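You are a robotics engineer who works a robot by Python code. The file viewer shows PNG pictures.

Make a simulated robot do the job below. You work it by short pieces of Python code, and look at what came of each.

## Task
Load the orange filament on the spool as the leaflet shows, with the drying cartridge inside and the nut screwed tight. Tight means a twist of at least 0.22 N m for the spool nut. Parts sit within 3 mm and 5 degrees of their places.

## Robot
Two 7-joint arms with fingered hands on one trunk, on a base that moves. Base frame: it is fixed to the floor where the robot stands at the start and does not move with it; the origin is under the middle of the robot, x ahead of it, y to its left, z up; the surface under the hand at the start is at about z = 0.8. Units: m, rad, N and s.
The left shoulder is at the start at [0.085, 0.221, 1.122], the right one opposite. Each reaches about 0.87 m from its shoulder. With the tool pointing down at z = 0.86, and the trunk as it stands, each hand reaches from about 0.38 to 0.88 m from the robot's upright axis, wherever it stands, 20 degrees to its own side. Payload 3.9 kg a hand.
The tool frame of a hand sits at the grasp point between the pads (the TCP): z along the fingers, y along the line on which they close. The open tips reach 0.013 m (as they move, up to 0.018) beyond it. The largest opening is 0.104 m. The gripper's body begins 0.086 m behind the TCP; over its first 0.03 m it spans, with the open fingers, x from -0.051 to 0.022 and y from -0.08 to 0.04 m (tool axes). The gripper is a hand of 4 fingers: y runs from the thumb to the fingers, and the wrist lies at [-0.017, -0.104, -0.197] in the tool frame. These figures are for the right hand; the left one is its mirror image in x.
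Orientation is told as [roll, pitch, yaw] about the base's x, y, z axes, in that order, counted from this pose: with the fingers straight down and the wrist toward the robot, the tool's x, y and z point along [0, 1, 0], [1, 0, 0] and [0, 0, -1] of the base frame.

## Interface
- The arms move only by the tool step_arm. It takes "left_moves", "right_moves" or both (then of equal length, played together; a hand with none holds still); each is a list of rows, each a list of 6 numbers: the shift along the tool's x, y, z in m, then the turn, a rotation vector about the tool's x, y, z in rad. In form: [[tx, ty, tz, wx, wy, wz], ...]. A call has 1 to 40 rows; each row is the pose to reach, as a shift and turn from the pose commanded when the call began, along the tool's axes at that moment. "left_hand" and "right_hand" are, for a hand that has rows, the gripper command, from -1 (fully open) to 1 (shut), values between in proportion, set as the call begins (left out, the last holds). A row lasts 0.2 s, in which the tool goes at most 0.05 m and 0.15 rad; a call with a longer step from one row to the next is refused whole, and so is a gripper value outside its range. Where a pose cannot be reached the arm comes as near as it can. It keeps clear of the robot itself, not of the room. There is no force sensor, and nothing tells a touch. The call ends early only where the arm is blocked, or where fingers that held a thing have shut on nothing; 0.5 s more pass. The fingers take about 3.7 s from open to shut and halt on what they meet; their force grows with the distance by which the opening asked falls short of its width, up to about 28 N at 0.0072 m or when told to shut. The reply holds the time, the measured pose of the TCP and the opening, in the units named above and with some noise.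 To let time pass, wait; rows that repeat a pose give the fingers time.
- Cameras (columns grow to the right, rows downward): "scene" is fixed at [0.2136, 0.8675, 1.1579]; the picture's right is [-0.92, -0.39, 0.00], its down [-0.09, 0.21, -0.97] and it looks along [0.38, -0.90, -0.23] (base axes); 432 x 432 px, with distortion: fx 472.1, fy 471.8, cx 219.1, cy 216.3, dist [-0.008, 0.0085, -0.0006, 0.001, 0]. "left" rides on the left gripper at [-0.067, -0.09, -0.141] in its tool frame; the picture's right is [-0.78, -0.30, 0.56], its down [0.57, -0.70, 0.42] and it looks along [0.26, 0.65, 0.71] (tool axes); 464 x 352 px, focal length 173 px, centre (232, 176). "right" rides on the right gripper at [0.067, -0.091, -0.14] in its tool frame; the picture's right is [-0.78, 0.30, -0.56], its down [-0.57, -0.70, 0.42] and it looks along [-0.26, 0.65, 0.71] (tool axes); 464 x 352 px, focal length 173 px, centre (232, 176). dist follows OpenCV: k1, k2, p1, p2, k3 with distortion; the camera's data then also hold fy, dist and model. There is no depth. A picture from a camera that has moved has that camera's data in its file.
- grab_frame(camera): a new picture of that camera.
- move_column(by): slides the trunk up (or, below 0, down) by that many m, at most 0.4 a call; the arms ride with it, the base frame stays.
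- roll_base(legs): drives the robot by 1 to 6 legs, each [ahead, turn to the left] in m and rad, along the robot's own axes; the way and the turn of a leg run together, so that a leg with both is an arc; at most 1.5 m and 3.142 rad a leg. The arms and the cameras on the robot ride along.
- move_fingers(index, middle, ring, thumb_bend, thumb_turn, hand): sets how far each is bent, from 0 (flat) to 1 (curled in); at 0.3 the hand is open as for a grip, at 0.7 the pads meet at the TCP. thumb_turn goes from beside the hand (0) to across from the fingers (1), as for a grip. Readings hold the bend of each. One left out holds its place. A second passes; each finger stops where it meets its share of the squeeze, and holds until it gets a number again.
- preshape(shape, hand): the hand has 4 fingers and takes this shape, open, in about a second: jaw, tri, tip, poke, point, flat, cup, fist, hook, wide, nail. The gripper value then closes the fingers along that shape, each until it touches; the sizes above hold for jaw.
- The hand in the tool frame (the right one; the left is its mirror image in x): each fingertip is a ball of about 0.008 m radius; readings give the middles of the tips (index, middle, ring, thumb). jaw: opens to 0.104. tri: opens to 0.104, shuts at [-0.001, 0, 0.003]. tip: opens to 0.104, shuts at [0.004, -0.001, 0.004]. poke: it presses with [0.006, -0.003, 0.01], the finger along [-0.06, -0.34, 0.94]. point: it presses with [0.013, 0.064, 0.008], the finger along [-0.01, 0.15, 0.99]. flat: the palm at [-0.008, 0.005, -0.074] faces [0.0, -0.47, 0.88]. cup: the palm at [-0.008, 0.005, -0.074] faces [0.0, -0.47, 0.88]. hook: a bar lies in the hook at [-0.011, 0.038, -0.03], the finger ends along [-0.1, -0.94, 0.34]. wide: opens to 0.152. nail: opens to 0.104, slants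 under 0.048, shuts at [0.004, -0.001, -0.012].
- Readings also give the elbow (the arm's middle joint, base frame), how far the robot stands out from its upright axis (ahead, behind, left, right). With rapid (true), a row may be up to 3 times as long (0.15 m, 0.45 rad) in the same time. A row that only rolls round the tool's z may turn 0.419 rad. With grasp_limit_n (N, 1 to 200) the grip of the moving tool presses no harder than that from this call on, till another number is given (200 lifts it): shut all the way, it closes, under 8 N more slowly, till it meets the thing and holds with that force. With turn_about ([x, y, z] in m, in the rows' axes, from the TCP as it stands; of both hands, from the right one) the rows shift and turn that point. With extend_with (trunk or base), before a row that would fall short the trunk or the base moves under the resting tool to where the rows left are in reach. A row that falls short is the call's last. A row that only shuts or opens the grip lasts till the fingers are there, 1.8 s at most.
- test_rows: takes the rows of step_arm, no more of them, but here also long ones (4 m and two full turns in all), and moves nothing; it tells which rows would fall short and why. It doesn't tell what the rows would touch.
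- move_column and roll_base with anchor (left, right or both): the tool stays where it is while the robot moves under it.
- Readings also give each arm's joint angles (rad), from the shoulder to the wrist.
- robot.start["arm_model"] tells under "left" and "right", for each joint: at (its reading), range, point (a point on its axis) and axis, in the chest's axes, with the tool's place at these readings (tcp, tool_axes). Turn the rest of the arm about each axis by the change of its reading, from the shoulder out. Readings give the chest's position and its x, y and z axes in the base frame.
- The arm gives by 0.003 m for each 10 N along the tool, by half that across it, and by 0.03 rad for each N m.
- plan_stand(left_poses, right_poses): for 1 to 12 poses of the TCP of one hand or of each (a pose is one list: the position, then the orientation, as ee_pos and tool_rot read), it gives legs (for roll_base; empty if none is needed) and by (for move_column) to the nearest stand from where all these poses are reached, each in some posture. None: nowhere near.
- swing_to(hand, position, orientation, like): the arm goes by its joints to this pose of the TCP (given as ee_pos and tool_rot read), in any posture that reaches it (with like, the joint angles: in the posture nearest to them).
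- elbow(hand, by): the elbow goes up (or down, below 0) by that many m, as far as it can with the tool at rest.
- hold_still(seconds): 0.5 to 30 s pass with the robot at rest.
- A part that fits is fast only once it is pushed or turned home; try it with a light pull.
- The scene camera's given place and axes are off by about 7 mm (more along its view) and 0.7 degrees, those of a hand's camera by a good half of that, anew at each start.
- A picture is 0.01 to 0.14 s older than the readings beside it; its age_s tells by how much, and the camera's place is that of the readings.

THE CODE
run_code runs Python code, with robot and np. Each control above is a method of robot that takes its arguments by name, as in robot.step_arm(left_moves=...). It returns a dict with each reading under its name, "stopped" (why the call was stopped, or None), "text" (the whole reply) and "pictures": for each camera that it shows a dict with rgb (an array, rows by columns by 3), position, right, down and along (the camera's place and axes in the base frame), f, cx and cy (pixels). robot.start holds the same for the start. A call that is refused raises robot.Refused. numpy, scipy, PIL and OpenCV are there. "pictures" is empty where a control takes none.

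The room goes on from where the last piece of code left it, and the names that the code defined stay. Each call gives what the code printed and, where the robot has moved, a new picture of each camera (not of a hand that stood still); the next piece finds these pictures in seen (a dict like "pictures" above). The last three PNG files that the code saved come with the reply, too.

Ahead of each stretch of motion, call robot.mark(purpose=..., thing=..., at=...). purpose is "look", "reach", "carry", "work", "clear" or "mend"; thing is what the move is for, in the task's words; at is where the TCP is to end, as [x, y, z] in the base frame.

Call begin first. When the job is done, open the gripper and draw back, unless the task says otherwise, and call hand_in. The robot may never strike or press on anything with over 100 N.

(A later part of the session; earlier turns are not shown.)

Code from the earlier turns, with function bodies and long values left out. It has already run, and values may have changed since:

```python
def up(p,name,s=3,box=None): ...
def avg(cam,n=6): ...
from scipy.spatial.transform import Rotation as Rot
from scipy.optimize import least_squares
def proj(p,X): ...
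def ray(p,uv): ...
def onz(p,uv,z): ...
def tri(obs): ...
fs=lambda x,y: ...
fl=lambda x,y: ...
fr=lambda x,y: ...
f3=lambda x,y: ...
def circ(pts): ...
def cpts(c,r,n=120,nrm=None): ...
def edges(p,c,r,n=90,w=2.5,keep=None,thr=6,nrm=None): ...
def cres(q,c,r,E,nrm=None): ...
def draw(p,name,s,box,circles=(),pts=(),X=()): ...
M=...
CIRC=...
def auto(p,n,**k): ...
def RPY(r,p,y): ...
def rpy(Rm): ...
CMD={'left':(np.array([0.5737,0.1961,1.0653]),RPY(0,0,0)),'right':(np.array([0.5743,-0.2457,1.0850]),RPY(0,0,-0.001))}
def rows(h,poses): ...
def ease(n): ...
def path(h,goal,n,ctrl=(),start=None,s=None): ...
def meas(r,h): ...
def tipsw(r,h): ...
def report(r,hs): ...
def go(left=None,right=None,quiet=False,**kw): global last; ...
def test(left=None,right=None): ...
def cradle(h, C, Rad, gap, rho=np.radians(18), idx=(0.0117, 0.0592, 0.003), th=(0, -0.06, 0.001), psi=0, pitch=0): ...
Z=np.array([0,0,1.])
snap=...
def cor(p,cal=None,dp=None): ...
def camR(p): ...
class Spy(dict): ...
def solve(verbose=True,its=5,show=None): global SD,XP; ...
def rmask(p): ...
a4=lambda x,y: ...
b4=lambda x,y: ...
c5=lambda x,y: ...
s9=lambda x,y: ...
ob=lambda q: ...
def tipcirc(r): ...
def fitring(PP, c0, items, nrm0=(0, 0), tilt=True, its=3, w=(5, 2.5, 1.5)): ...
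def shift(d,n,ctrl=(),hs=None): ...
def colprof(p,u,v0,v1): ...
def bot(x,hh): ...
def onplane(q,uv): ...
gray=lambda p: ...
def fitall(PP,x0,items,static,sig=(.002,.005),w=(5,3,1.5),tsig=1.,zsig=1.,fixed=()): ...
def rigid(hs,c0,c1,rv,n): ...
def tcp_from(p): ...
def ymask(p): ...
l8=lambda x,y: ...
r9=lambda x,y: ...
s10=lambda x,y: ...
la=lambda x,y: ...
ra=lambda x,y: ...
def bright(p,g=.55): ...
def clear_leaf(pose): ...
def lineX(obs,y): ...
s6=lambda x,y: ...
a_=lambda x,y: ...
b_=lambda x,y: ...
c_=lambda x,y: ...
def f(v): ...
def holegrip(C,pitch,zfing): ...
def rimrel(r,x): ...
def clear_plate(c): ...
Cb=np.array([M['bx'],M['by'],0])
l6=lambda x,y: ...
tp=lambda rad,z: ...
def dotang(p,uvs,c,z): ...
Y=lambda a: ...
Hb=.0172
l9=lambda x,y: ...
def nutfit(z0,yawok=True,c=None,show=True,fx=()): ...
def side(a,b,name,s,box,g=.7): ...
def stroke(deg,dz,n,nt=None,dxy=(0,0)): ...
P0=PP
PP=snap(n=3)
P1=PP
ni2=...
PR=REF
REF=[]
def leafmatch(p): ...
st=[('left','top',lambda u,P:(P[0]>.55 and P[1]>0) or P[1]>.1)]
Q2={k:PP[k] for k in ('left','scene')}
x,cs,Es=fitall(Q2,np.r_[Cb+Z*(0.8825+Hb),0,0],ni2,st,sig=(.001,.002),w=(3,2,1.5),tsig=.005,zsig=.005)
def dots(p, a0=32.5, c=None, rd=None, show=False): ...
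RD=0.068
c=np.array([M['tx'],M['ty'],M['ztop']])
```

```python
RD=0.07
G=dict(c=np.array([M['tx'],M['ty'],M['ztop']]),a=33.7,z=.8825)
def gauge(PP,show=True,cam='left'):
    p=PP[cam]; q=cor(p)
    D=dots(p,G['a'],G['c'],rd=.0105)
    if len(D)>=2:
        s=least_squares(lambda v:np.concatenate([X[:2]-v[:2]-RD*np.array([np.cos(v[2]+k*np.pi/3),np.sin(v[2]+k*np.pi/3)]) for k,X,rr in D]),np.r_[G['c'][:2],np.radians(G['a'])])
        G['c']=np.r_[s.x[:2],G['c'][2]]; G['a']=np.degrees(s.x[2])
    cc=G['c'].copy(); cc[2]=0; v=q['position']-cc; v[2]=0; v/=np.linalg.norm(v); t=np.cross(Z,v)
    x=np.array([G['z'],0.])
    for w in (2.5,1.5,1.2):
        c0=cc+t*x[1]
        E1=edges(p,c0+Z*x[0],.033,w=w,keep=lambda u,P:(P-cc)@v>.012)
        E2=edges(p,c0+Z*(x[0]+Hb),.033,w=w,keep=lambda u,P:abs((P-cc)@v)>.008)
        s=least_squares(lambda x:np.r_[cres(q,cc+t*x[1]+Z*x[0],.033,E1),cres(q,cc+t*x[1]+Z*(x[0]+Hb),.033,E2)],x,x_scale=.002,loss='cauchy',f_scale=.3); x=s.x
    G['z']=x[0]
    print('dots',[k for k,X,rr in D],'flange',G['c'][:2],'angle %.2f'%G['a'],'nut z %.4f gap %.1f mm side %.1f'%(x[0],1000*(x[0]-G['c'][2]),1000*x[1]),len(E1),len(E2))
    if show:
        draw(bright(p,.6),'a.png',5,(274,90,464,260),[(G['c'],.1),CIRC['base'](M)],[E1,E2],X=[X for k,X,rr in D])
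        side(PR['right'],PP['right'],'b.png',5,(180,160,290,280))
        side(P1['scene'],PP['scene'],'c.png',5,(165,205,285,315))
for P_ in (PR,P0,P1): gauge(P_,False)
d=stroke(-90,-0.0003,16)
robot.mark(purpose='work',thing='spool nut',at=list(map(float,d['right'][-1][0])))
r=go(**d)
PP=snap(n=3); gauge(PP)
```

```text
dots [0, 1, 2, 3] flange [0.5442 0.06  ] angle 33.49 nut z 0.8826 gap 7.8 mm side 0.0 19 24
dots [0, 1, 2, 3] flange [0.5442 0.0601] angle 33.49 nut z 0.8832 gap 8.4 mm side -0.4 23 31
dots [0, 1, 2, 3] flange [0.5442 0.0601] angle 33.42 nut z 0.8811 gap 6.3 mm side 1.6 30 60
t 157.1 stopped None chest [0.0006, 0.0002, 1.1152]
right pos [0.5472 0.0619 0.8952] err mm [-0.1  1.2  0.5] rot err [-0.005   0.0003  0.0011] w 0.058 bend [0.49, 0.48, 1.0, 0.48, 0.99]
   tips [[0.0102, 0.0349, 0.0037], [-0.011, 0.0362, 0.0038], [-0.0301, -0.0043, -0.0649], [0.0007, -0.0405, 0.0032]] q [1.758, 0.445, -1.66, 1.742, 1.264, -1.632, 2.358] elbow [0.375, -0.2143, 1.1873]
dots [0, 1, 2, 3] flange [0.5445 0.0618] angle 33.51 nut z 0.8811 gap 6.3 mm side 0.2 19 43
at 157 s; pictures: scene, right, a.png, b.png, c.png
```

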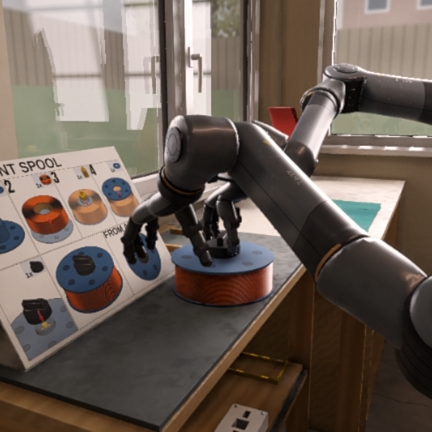

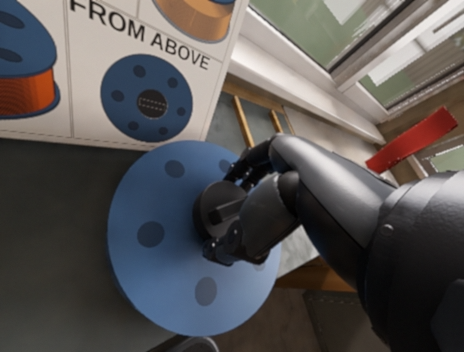

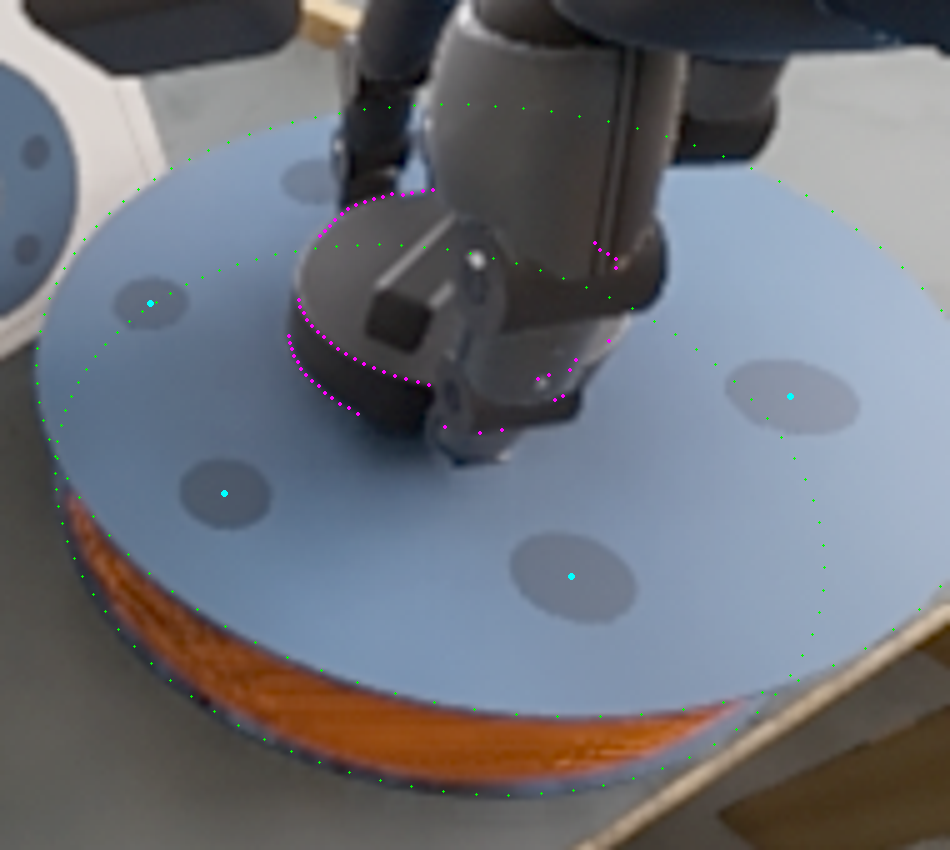

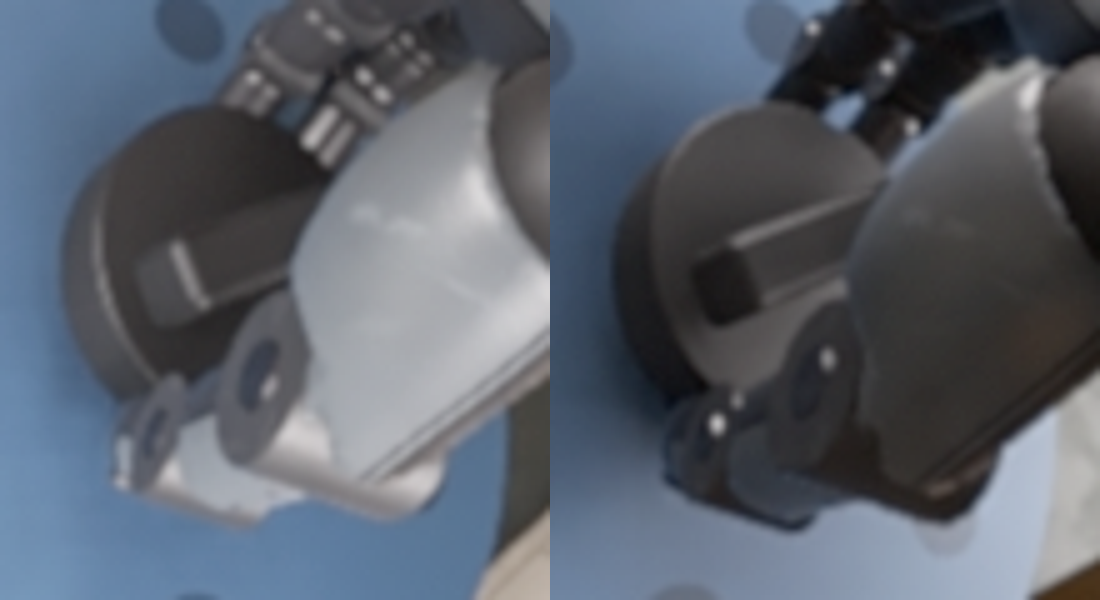

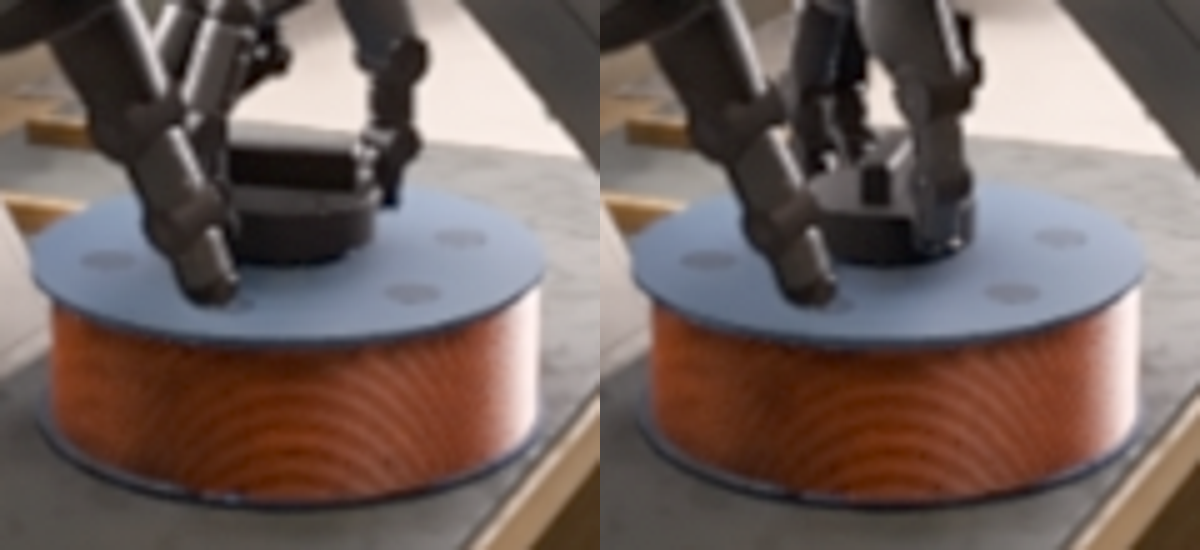

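```python
NT=np.array([-0.0006,-0.0025,0])
def trap(total,vmax=.14,nr=3):
    n=int(np.ceil(abs(total)/vmax))+nr; v=np.array([min(1,(i+1)/(nr+1),(n-i)/(nr+1)) for i in range(n)]); return np.cumsum(v)/v.sum()
def stroke(deg,dz,dxy=(0,0),vmax=.14,hold=0,nr=3):
    p,Q=CMD['right']; c=p+Q@NT; out=[(p,Q)]*hold
    for t in trap(np.radians(deg),vmax,nr):
        Rm=Rot.from_rotvec([0,0,np.radians(deg)*t]).as_matrix()@Q
        out.append((c+t*np.array([dxy[0],dxy[1],dz])-Rm@NT,Rm))
    return {'right':out}
d=stroke(-30,-0.0004); t_=test(**d)
if 'every row is in reach' in t_['text']:
    robot.mark(purpose='work',thing='spool nut',at=list(map(float,d['right'][-1][0])))
    r=go(**d); print(r["right joints allow a turn about the tool's z of"])
    PP=snap(n=2); gauge(PP,False); P2=PP
    d=stroke(210,0.0005,hold=4); t_=test(**d)
    if 'every row is in reach' in t_['text'] and abs(r['right_tool_rot'][2]-np.radians(-70))<.01:
        robot.mark(purpose='reach',thing='spool nut',at=list(map(float,d['right'][-1][0])))
        r=go(**d,right_hand=-0.6)
        PP=snap(n=2)
    gauge(PP)
```

```text
every row is in reach
right fingertips at the last pose, as now bent (base frame): [[0.568, 0.03, 0.89], [0.549, 0.022, 0.89], [0.517, 0.053, 0.959], [0.533, 0.098, 0.891]]
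t 161.0 stopped None chest [0.0003, 0.0014, 1.1155]
right pos [0.5459 0.0604 0.8948] err mm [-0.5  0.7  0.5] rot err [-0.005  -0.0008 -0.0003] w 0.0582 bend [0.49, 0.48, 1.0, 0.48, 0.99]
   tips [[0.0102, 0.0349, 0.0037], [-0.011, 0.0362, 0.0038], [-0.0301, -0.0043, -0.0649], [0.0015, -0.0409, 0.0035]] q [1.784, 0.281, -1.642, 1.466, 1.545, -1.812, 2.704] elbow [0.3719, -0.1641, 1.1843]
[0.524, -2.269]
dots [0, 1, 2, 3] flange [0.5445 0.0615] angle 33.50 nut z 0.8800 gap 5.2 mm side 1.4 27 46
right hand would fall short: row 29, 30, 31, 32, 33, 34 (row 29: the arm would meet the robot's body; short by 0.001 m and 2.374 rad; another posture of the arm reaches the last pose; with extend_with the robot looks for a place from which the rows are in reach)
right fingertips at the last pose, as now bent (base frame): [[0.51, 0.077, 0.891], [0.522, 0.094, 0.891], [0.565, 0.083, 0.96], [0.574, 0.036, 0.892]]
dots [0, 1, 2, 3] flange [0.5445 0.0615] angle 33.50 nut z 0.8797 gap 4.9 mm side 1.2 29 43
at 161 s; pictures: scene, right, a.png, b.png, c.png
```

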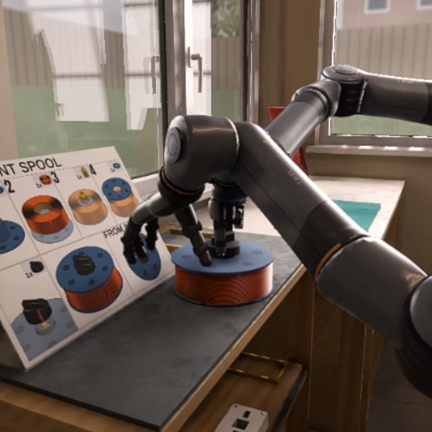

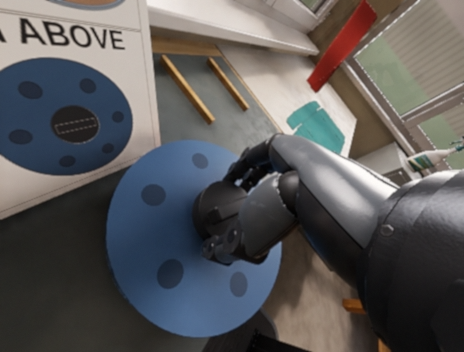

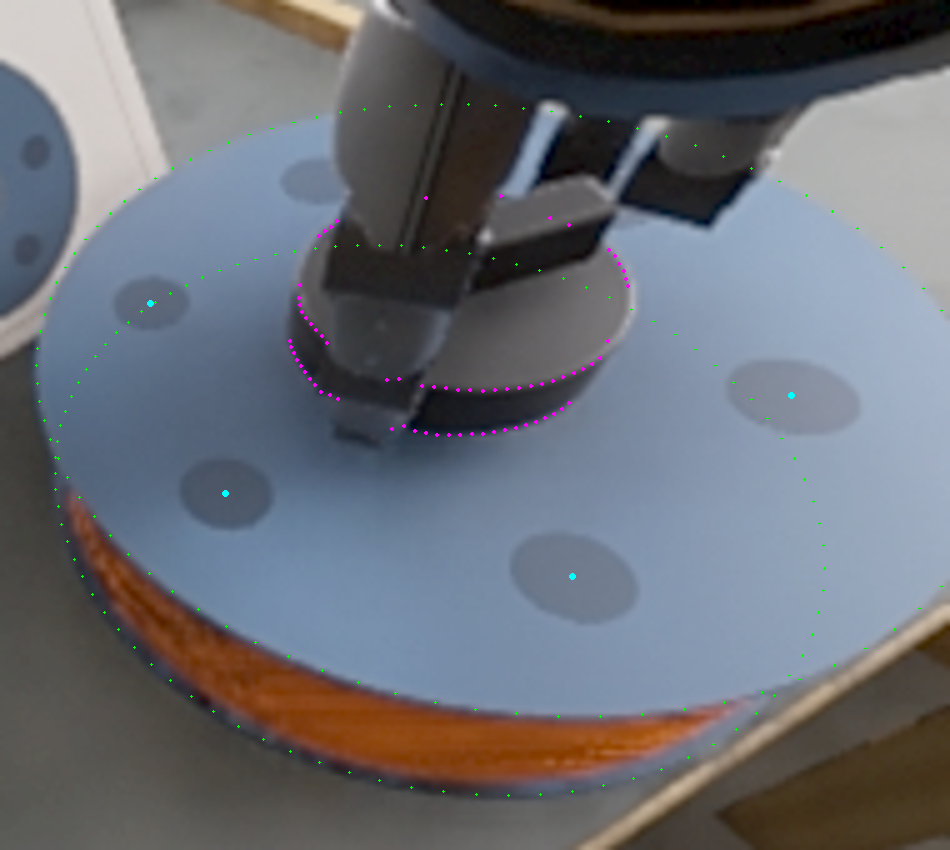

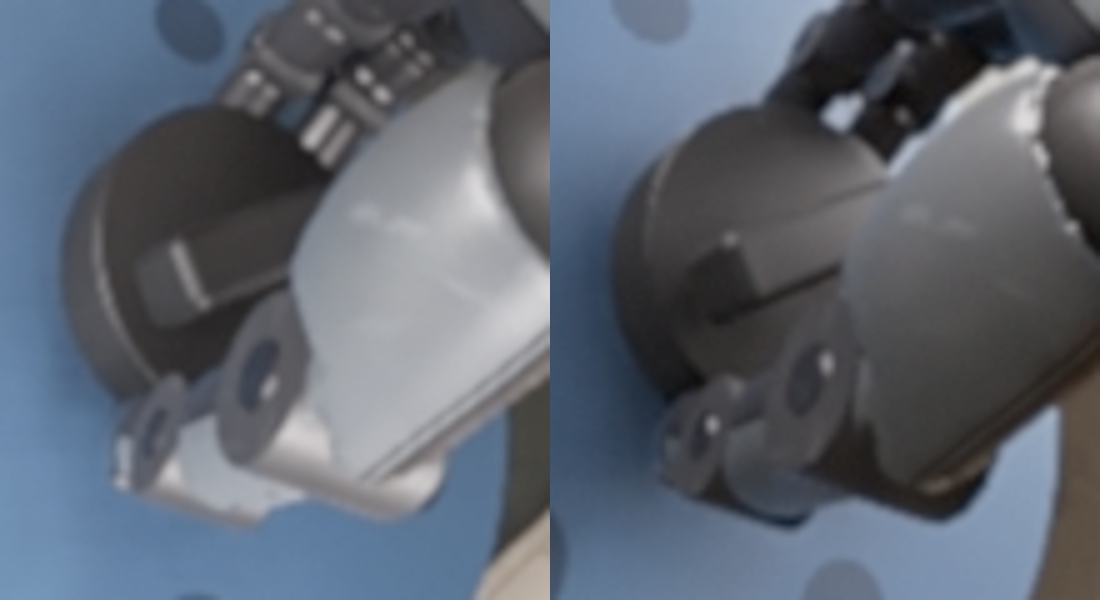

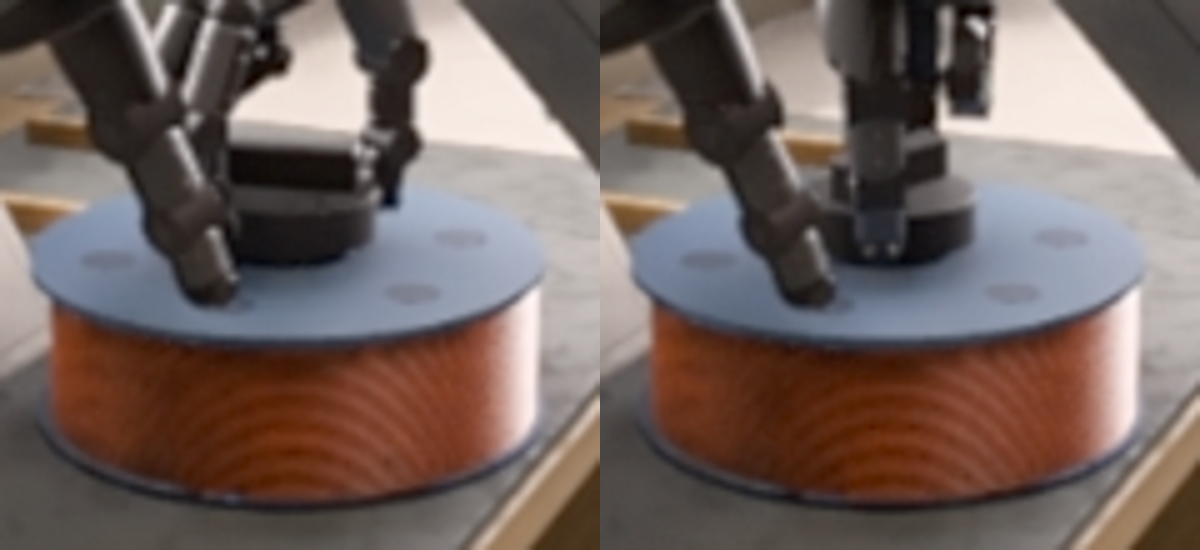

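```python
d=stroke(160,0.0003,hold=3); t_=test(**d)
if 'every row is in reach' in t_['text']:
    robot.mark(purpose='reach',thing='spool nut',at=list(map(float,d['right'][-1][0])))
    r=go(**d,right_hand=-0.65); print(r["right joints allow a turn about the tool's z of"] if "right joints allow a turn about the tool's z of" in r else '')
    PP=snap(n=2); gauge(PP)
```

```text
every row is in reach
right fingertips at the last pose, as now bent (base frame): [[0.535, 0.099, 0.891], [0.556, 0.1, 0.891], [0.575, 0.06, 0.96], [0.545, 0.023, 0.892]]
t 170.0 stopped None chest [0.0004, 0.001, 1.1154]
right pos [0.5446 0.063  0.8959] err mm [ 0.2 -1.3  1.3] rot err [ 0.     -0.001   0.0002] w 0.0851 bend [0.37, 0.37, 0.95, 0.37, 0.98]
   tips [[0.01, 0.05, 0.0036], [-0.0114, 0.0493, 0.0038], [-0.0303, -0.0073, -0.0551], [-0.0002, -0.0528, 0.0033]] q [1.635, 0.78, -1.545, 1.684, 2.07, -0.754, -0.546] elbow [0.3624, -0.3105, 1.1847]
[0.349, -1.92]
dots [0, 1, 2, 3] flange [0.5445 0.0617] angle 33.52 nut z 0.8803 gap 5.5 mm side 1.7 24 41
at 170 s; pictures: scene, right, a.png, b.png, c.png
```

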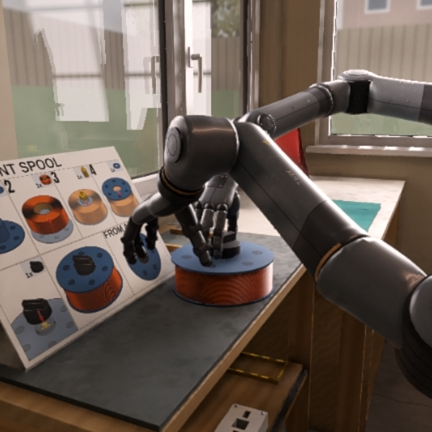

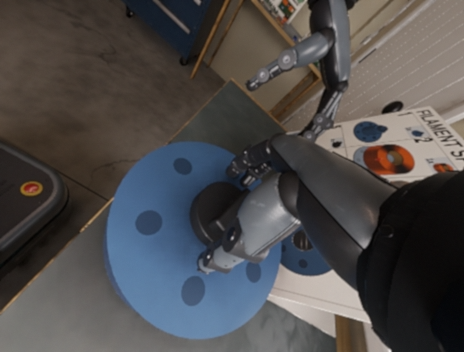

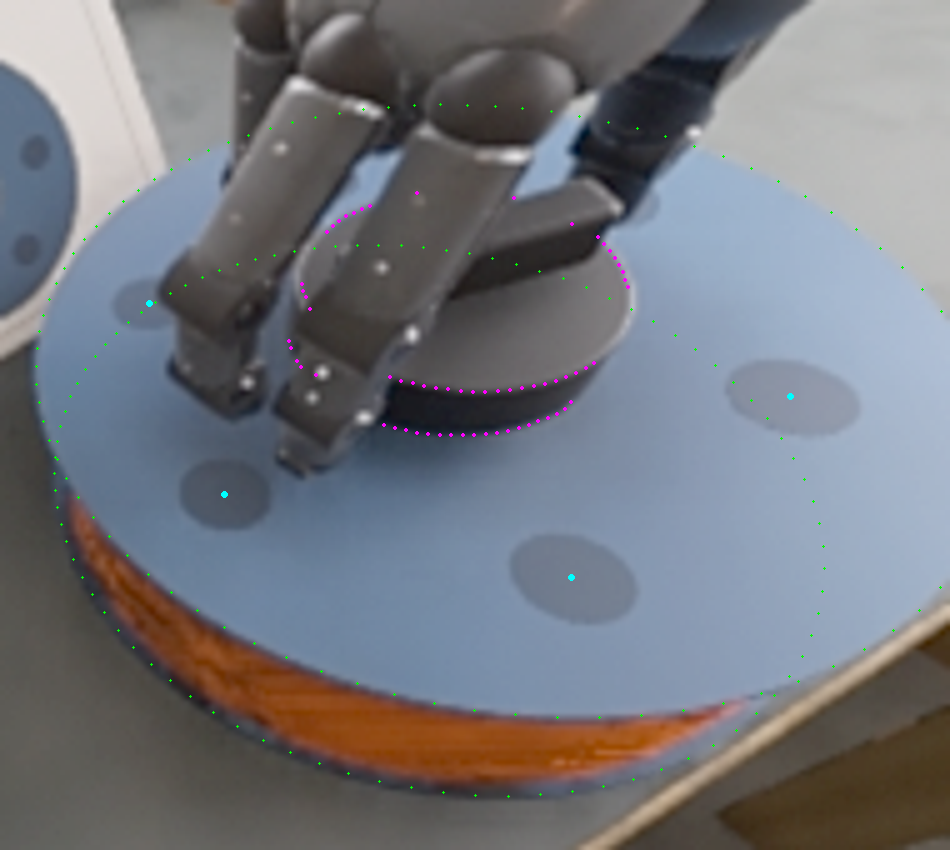

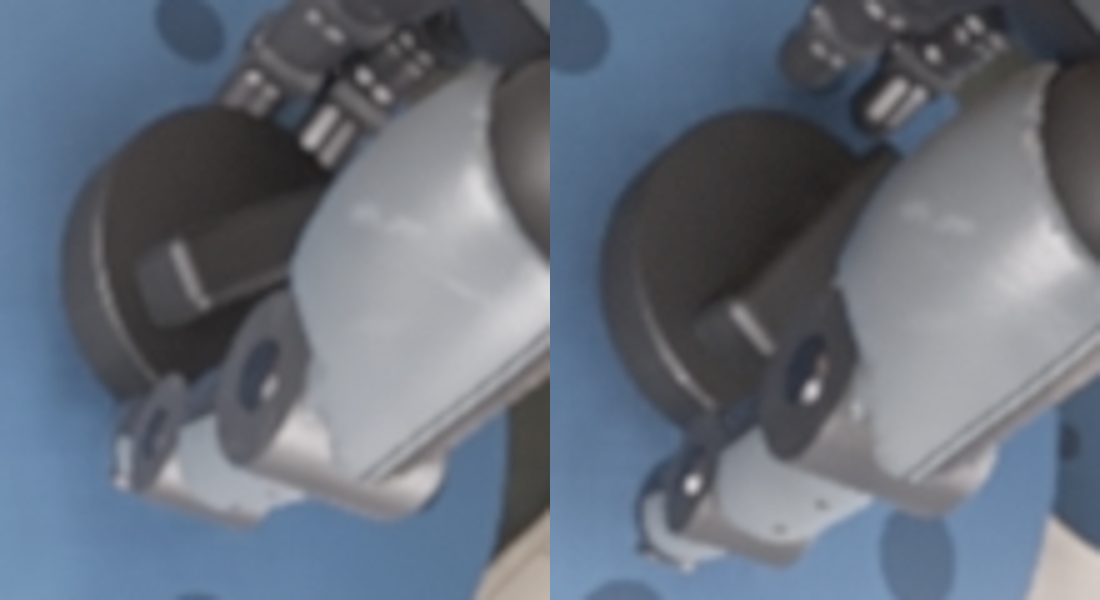

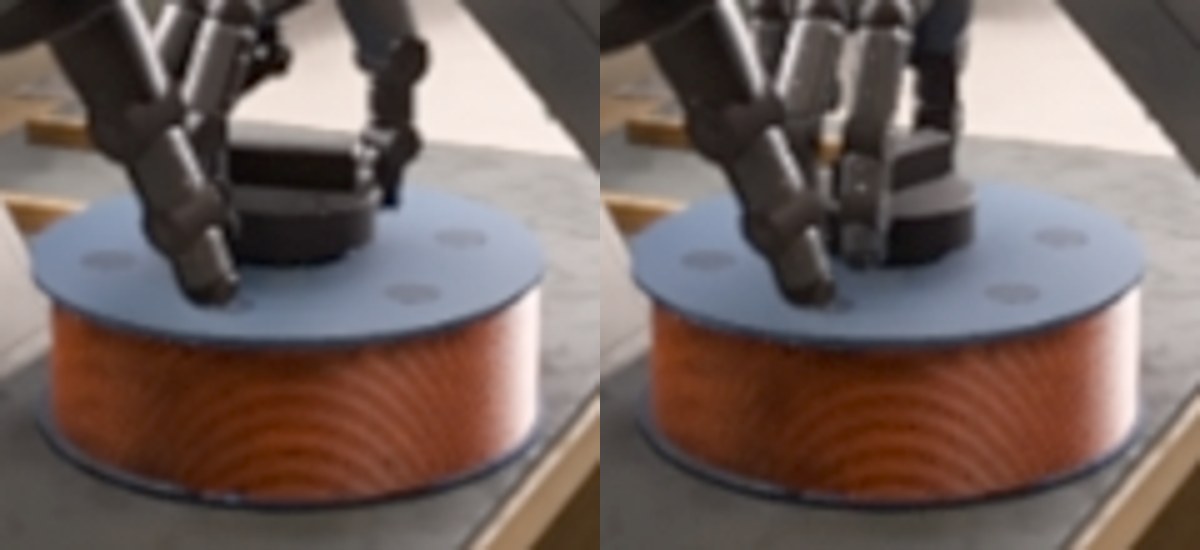

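```python
d=shift(np.array([-0.0012,-0.0004,-0.0012]),4,hs=['right'])
robot.mark(purpose='reach',thing='spool nut',at=list(map(float,d['right'][-1][0])))
r=go(**d,right_hand=1,grasp_limit_n=14)
PR=snap(n=2); gauge(PR,False)
d=stroke(-160,-0.002); t_=test(**d)
if 'every row is in reach' in t_['text'] and 0.055<r['right_gripper_width']<0.064:
    robot.mark(purpose='work',thing='spool nut',at=list(map(float,d['right'][-1][0])))
    r=go(**d)
PP=snap(n=2); gauge(PP)
```

```text
t 172.6 stopped None chest [0.0005, 0.0009, 1.1154]
right pos [0.5448 0.0643 0.8942] err mm [1.6 0.4 0.8] rot err [-0.002   0.002  -0.0038] w 0.0595 bend [0.49, 0.49, 1.0, 0.45, 1.0]
   tips [[0.0098, 0.0347, 0.0037], [-0.0108, 0.0336, 0.0037], [-0.0301, -0.0056, -0.0632], [-0.001, -0.0415, 0.0032]] q [1.634, 0.782, -1.548, 1.688, 2.065, -0.75, -0.541] elbow [0.36, -0.3165, 1.1855]
dots [0, 1, 2, 3] flange [0.5446 0.0617] angle 33.57 nut z 0.8802 gap 5.4 mm side 1.7 26 46
every row is in reach
right fingertips at the last pose, as now bent (base frame): [[0.567, 0.03, 0.888], [0.547, 0.022, 0.888], [0.516, 0.053, 0.956], [0.53, 0.098, 0.889]]
t 178.0 stopped None chest [-0.0006, 0.0002, 1.1143]
right pos [0.5461 0.0596 0.8929] err mm [0.9 0.3 1.5] rot err [ 0.0014 -0.0038 -0.0023] w 0.0587 bend [0.49, 0.49, 1.0, 0.46, 1.0]
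   tips [[0.0098, 0.0347, 0.0037], [-0.0108, 0.0336, 0.0037], [-0.0296, -0.0049, -0.0639], [-0.001, -0.0415, 0.0032]] q [1.862, 0.272, -1.724, 1.471, 1.632, -1.733, 2.71] elbow [0.368, -0.1547, 1.2055]
dots [0, 1, 2, 3] flange [0.5436 0.061 ] angle 33.46 nut z 0.8786 gap 3.8 mm side 1.6 26 47
at 178 s; pictures: scene, right, a.png, b.png, c.png
```

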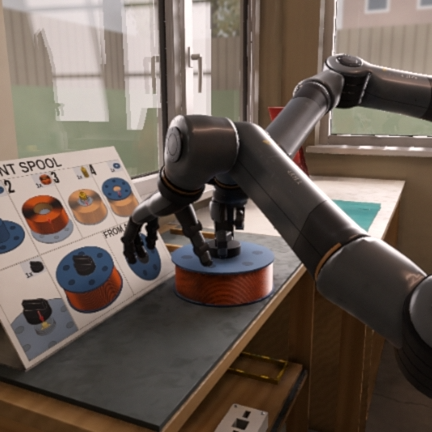

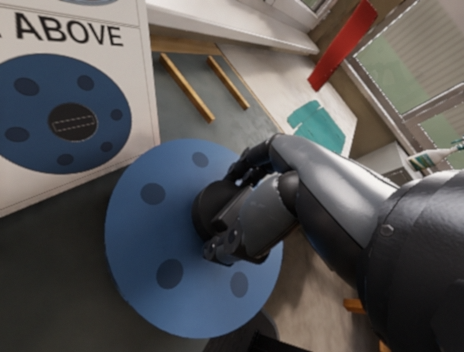

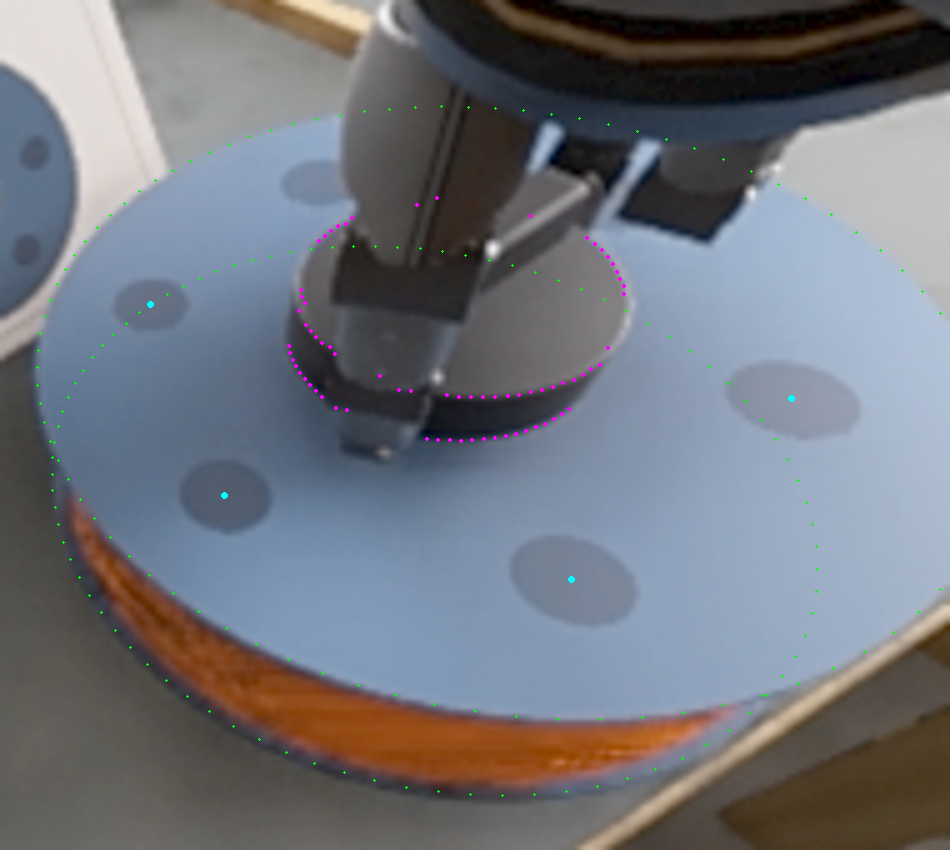

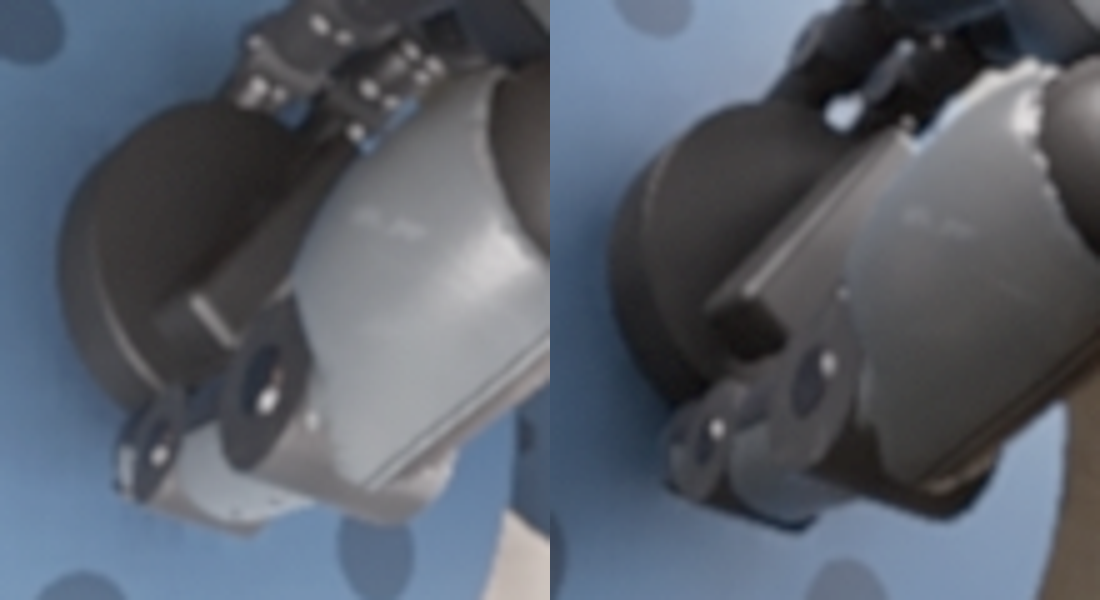

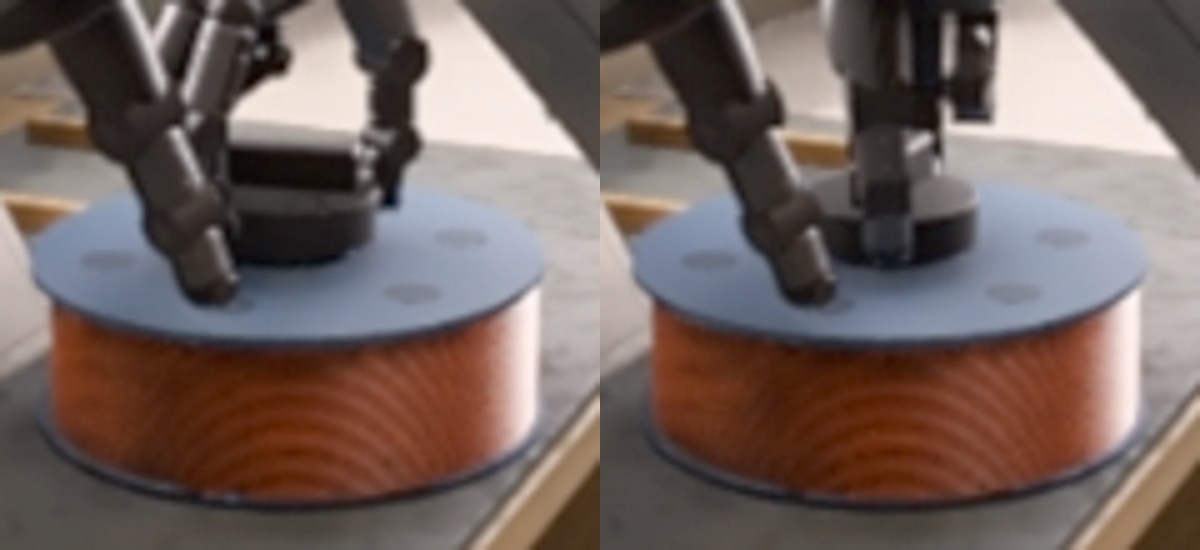

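```python
def rewind(deg=160,dz=0.0006,dxy=(0,0),F=14):
    global PR
    d=stroke(deg,dz,dxy=dxy,hold=3); t_=test(**d); assert 'every row is in reach' in t_['text']
    robot.mark(purpose='reach',thing='spool nut',at=list(map(float,d['right'][-1][0])))
    r=go(**d,right_hand=-0.6); assert not r['stopped']
    r=go(right=[CMD['right']],right_hand=1,grasp_limit_n=F)
    PR=snap(n=2); gauge(PR,False)
    return r
r=rewind(dxy=(0.0005,0.0003))
d=stroke(-160,-0.0014); t_=test(**d)
if 'every row is in reach' in t_['text'] and 0.055<r['right_gripper_width']<0.064:
    robot.mark(purpose='work',thing='spool nut',at=list(map(float,d['right'][-1][0])))
    r=go(**d)
PP=snap(n=2); gauge(PP)
```

```text
every row is in reach
right fingertips at the last pose, as now bent (base frame): [[0.534, 0.099, 0.888], [0.555, 0.099, 0.888], [0.574, 0.06, 0.956], [0.544, 0.022, 0.889]]
t 186.4 stopped None chest [0.0003, 0.0003, 1.1144]
right pos [0.5445 0.0642 0.8914] err mm [ 0.8 -0.  -0.6] rot err [0.005  0.     0.0022] w 0.0834 bend [0.38, 0.38, 0.95, 0.38, 0.99]
   tips [[0.011, 0.0494, 0.0042], [-0.0109, 0.0487, 0.0043], [-0.0299, -0.0068, -0.0533], [-0.0001, -0.0515, 0.0033]] q [1.651, 0.778, -1.576, 1.686, 2.096, -0.728, -0.565] elbow [0.3615, -0.3143, 1.1885]
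t 188.3 stopped None chest [0.0002, 0.0, 1.1144]
right pos [0.544  0.0651 0.8923] err mm [0.3 0.9 0.3] rot err [0.004  0.     0.0012] w 0.0601 bend [0.49, 0.5, 0.99, 0.45, 0.99]
   tips [[0.011, 0.0356, 0.0042], [-0.011, 0.035, 0.0037], [-0.0298, -0.0072, -0.0592], [0.0002, -0.0431, 0.0029]] q [1.653, 0.778, -1.578, 1.686, 2.094, -0.728, -0.562] elbow [0.3615, -0.3143, 1.1885]
dots [0, 1, 2, 3] flange [0.5437 0.061 ] angle 33.49 nut z 0.8790 gap 4.2 mm side 2.0 26 39
every row is in reach
right fingertips at the last pose, as now bent (base frame): [[0.567, 0.03, 0.887], [0.548, 0.023, 0.887], [0.516, 0.055, 0.954], [0.531, 0.1, 0.888]]
t 193.8 stopped None chest [0.0003, 0.0, 1.1144]
right pos [0.5471 0.0597 0.8914] err mm [1.4 0.1 0.8] rot err [ 0.0025  0.002  -0.0013] w 0.0613 bend [0.49, 0.49, 1.0, 0.44, 0.99]
   tips [[0.011, 0.0356, 0.0042], [-0.011, 0.035, 0.0037], [-0.0296, -0.0039, -0.0645], [0.0003, -0.0414, 0.0025]] q [1.922, 0.258, -1.792, 1.468, 1.703, -1.667, 2.702] elbow [0.3635, -0.1458, 1.2176]
dots [0, 1, 2, 3] flange [0.5439 0.0611] angle 33.39 nut z 0.8775 gap 2.7 mm side 1.5 28 49
at 194 s; pictures: scene, a.png, b.png, c.png
```

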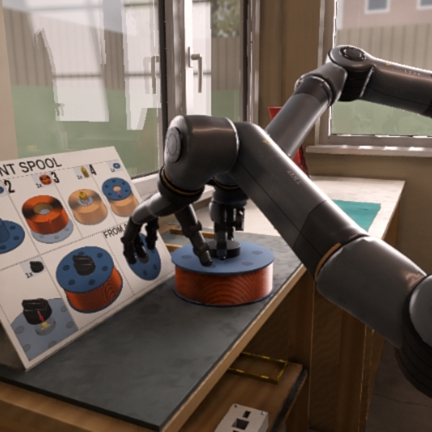

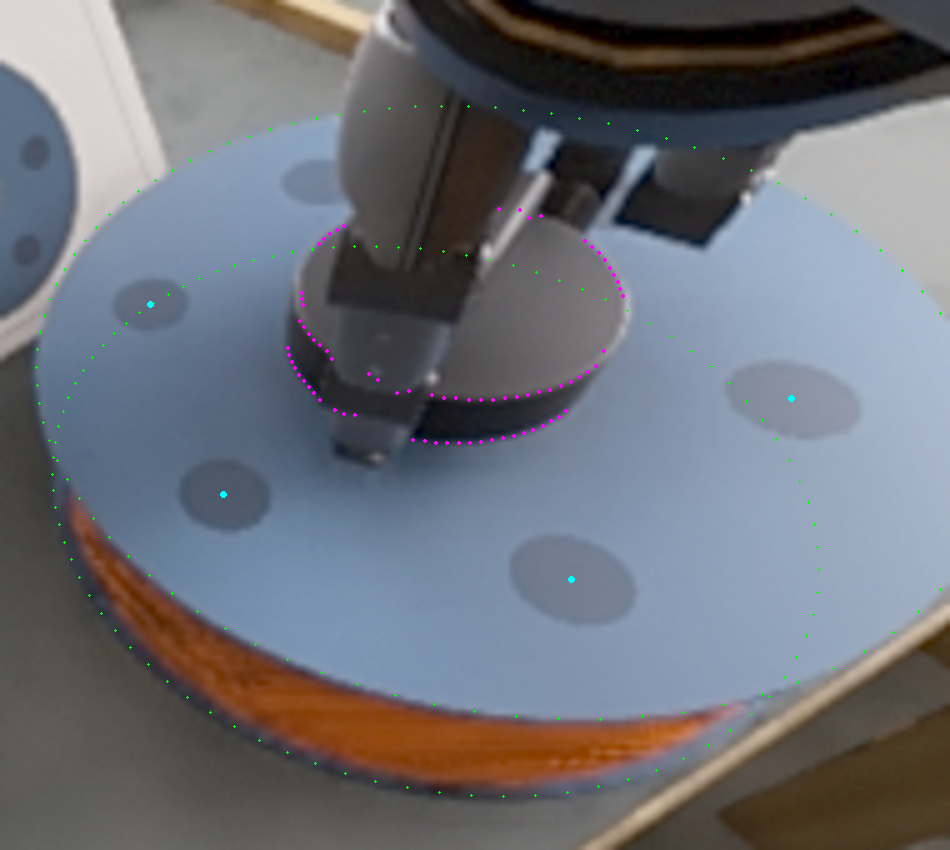

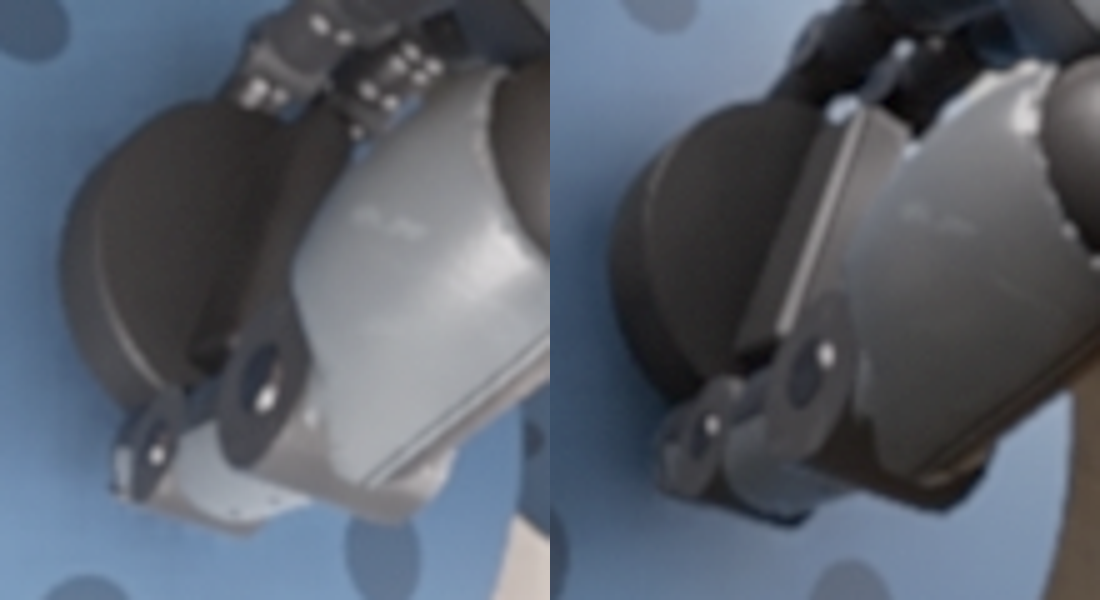

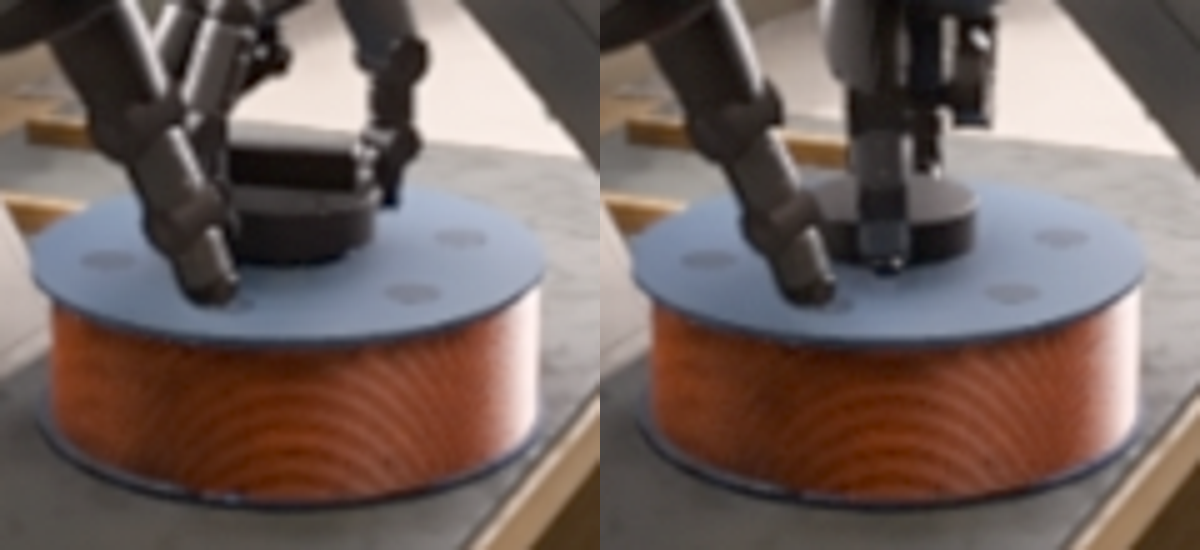

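```python
def lag(r): return Rot.from_matrix(meas(r,'right')[1]@CMD['right'][1].T).as_rotvec()[2]
def screw(steps,dzdeg=0.003/360):
    global PP,r
    a0=G['a']
    for deg in steps:
        d=stroke(-deg,-deg*dzdeg); t_=test(**d); assert 'every row is in reach' in t_['text']
        robot.mark(purpose='work',thing='spool nut',at=list(map(float,d['right'][-1][0])))
        r=go(**d); PP=snap(n=1); gauge(PP,False)
        if r['stopped'] or lag(r)>0.006 or abs(G['a']-a0)>1: print('resistance',lag(r)); break
r=rewind(dz=0.0008)
assert 0.055<r['right_gripper_width']<0.064
screw([55,55,50])
PP=snap(n=2); gauge(PP)
```

```text
every row is in reach
right fingertips at the last pose, as now bent (base frame): [[0.534, 0.099, 0.888], [0.555, 0.099, 0.888], [0.574, 0.06, 0.956], [0.544, 0.022, 0.889]]
t 202.4 stopped None chest [0.0002, 0.0001, 1.1147]
right pos [0.5451 0.0639 0.8927] err mm [ 1.4 -0.3  1.3] rot err [ 0.005  -0.001   0.0022] w 0.0849 bend [0.38, 0.38, 0.95, 0.37, 0.98]
   tips [[0.0109, 0.049, 0.0045], [-0.0117, 0.05, 0.004], [-0.0302, -0.0069, -0.0542], [0.0, -0.0514, 0.0033]] q [1.66, 0.78, -1.585, 1.684, 2.107, -0.724, -0.572] elbow [0.3615, -0.3106, 1.1902]
t 204.5 stopped None chest [0.0003, 0.0004, 1.1147]
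right pos [0.5438 0.0643 0.8909] err mm [ 0.1  0.1 -0.5] rot err [ 0.005  -0.001   0.0012] w 0.0609 bend [0.5, 0.5, 0.99, 0.44, 0.99]
   tips [[0.0095, 0.0338, 0.0041], [-0.0105, 0.0344, 0.0037], [-0.0301, -0.0068, -0.0605], [-0.0001, -0.0433, 0.003]] q [1.658, 0.778, -1.587, 1.684, 2.107, -0.721, -0.571] elbow [0.361, -0.3121, 1.1893]
dots [0, 1, 2, 3] flange [0.544 0.061] angle 33.41 nut z 0.8777 gap 2.9 mm side 1.7 30 43
every row is in reach
right fingertips at the last pose, as now bent (base frame): [[0.568, 0.091, 0.887], [0.58, 0.074, 0.887], [0.559, 0.035, 0.954], [0.511, 0.039, 0.888]]
t 207.8 stopped None chest [0.0003, 0.0009, 1.1154]
right pos [0.5475 0.0618 0.8915] err mm [ 1.5 -1.8  0.6] rot err [0.0002 0.0014 0.0021] w 0.062 bend [0.5, 0.5, 1.0, 0.43, 0.99]
   tips [[0.0095, 0.0338, 0.0041], [-0.0109, 0.0336, 0.0042], [-0.0305, -0.0039, -0.065], [-0.0002, -0.0444, 0.0029]] q [1.969, 0.766, -2.046, 1.997, 0.974, -0.56, 1.445] elbow [0.3456, -0.2866, 1.2617]
dots [0, 1, 2, 3, 4] flange [0.5436 0.0607] angle 32.85 nut z 0.8769 gap 2.1 mm side 0.7 34 59
every row is in reach
right fingertips at the last pose, as now bent (base frame): [[0.582, 0.059, 0.887], [0.574, 0.04, 0.887], [0.533, 0.034, 0.956], [0.506, 0.076, 0.888]]
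t 210.5 stopped None chest [0.0011, 0.0005, 1.115]
right pos [0.5466 0.0605 0.8914] err mm [-0.2 -0.9  0.9] rot err [-0.0013 -0.0006  0.0041] w 0.0623 bend [0.5, 0.5, 1.0, 0.43, 1.0]
   tips [[0.0095, 0.0338, 0.0041], [-0.0112, 0.0348, 0.0041], [-0.0305, -0.0039, -0.065], [-0.001, -0.0426, 0.0024]] q [2.002, 0.518, -1.929, 1.899, 1.264, -1.22, 2.217] elbow [0.3544, -0.2152, 1.2566]
dots [0, 1, 2, 3] flange [0.5427 0.0617] angle 32.38 nut z 0.8763 gap 1.5 mm side 0.9 28 41
resistance 0.004065349721223778
dots [0, 1, 2, 3] flange [0.5427 0.0617] angle 32.36 nut z 0.8764 gap 1.6 mm side 0.9 28 44
at 211 s; pictures: scene, right, a.png, b.png, c.png
```

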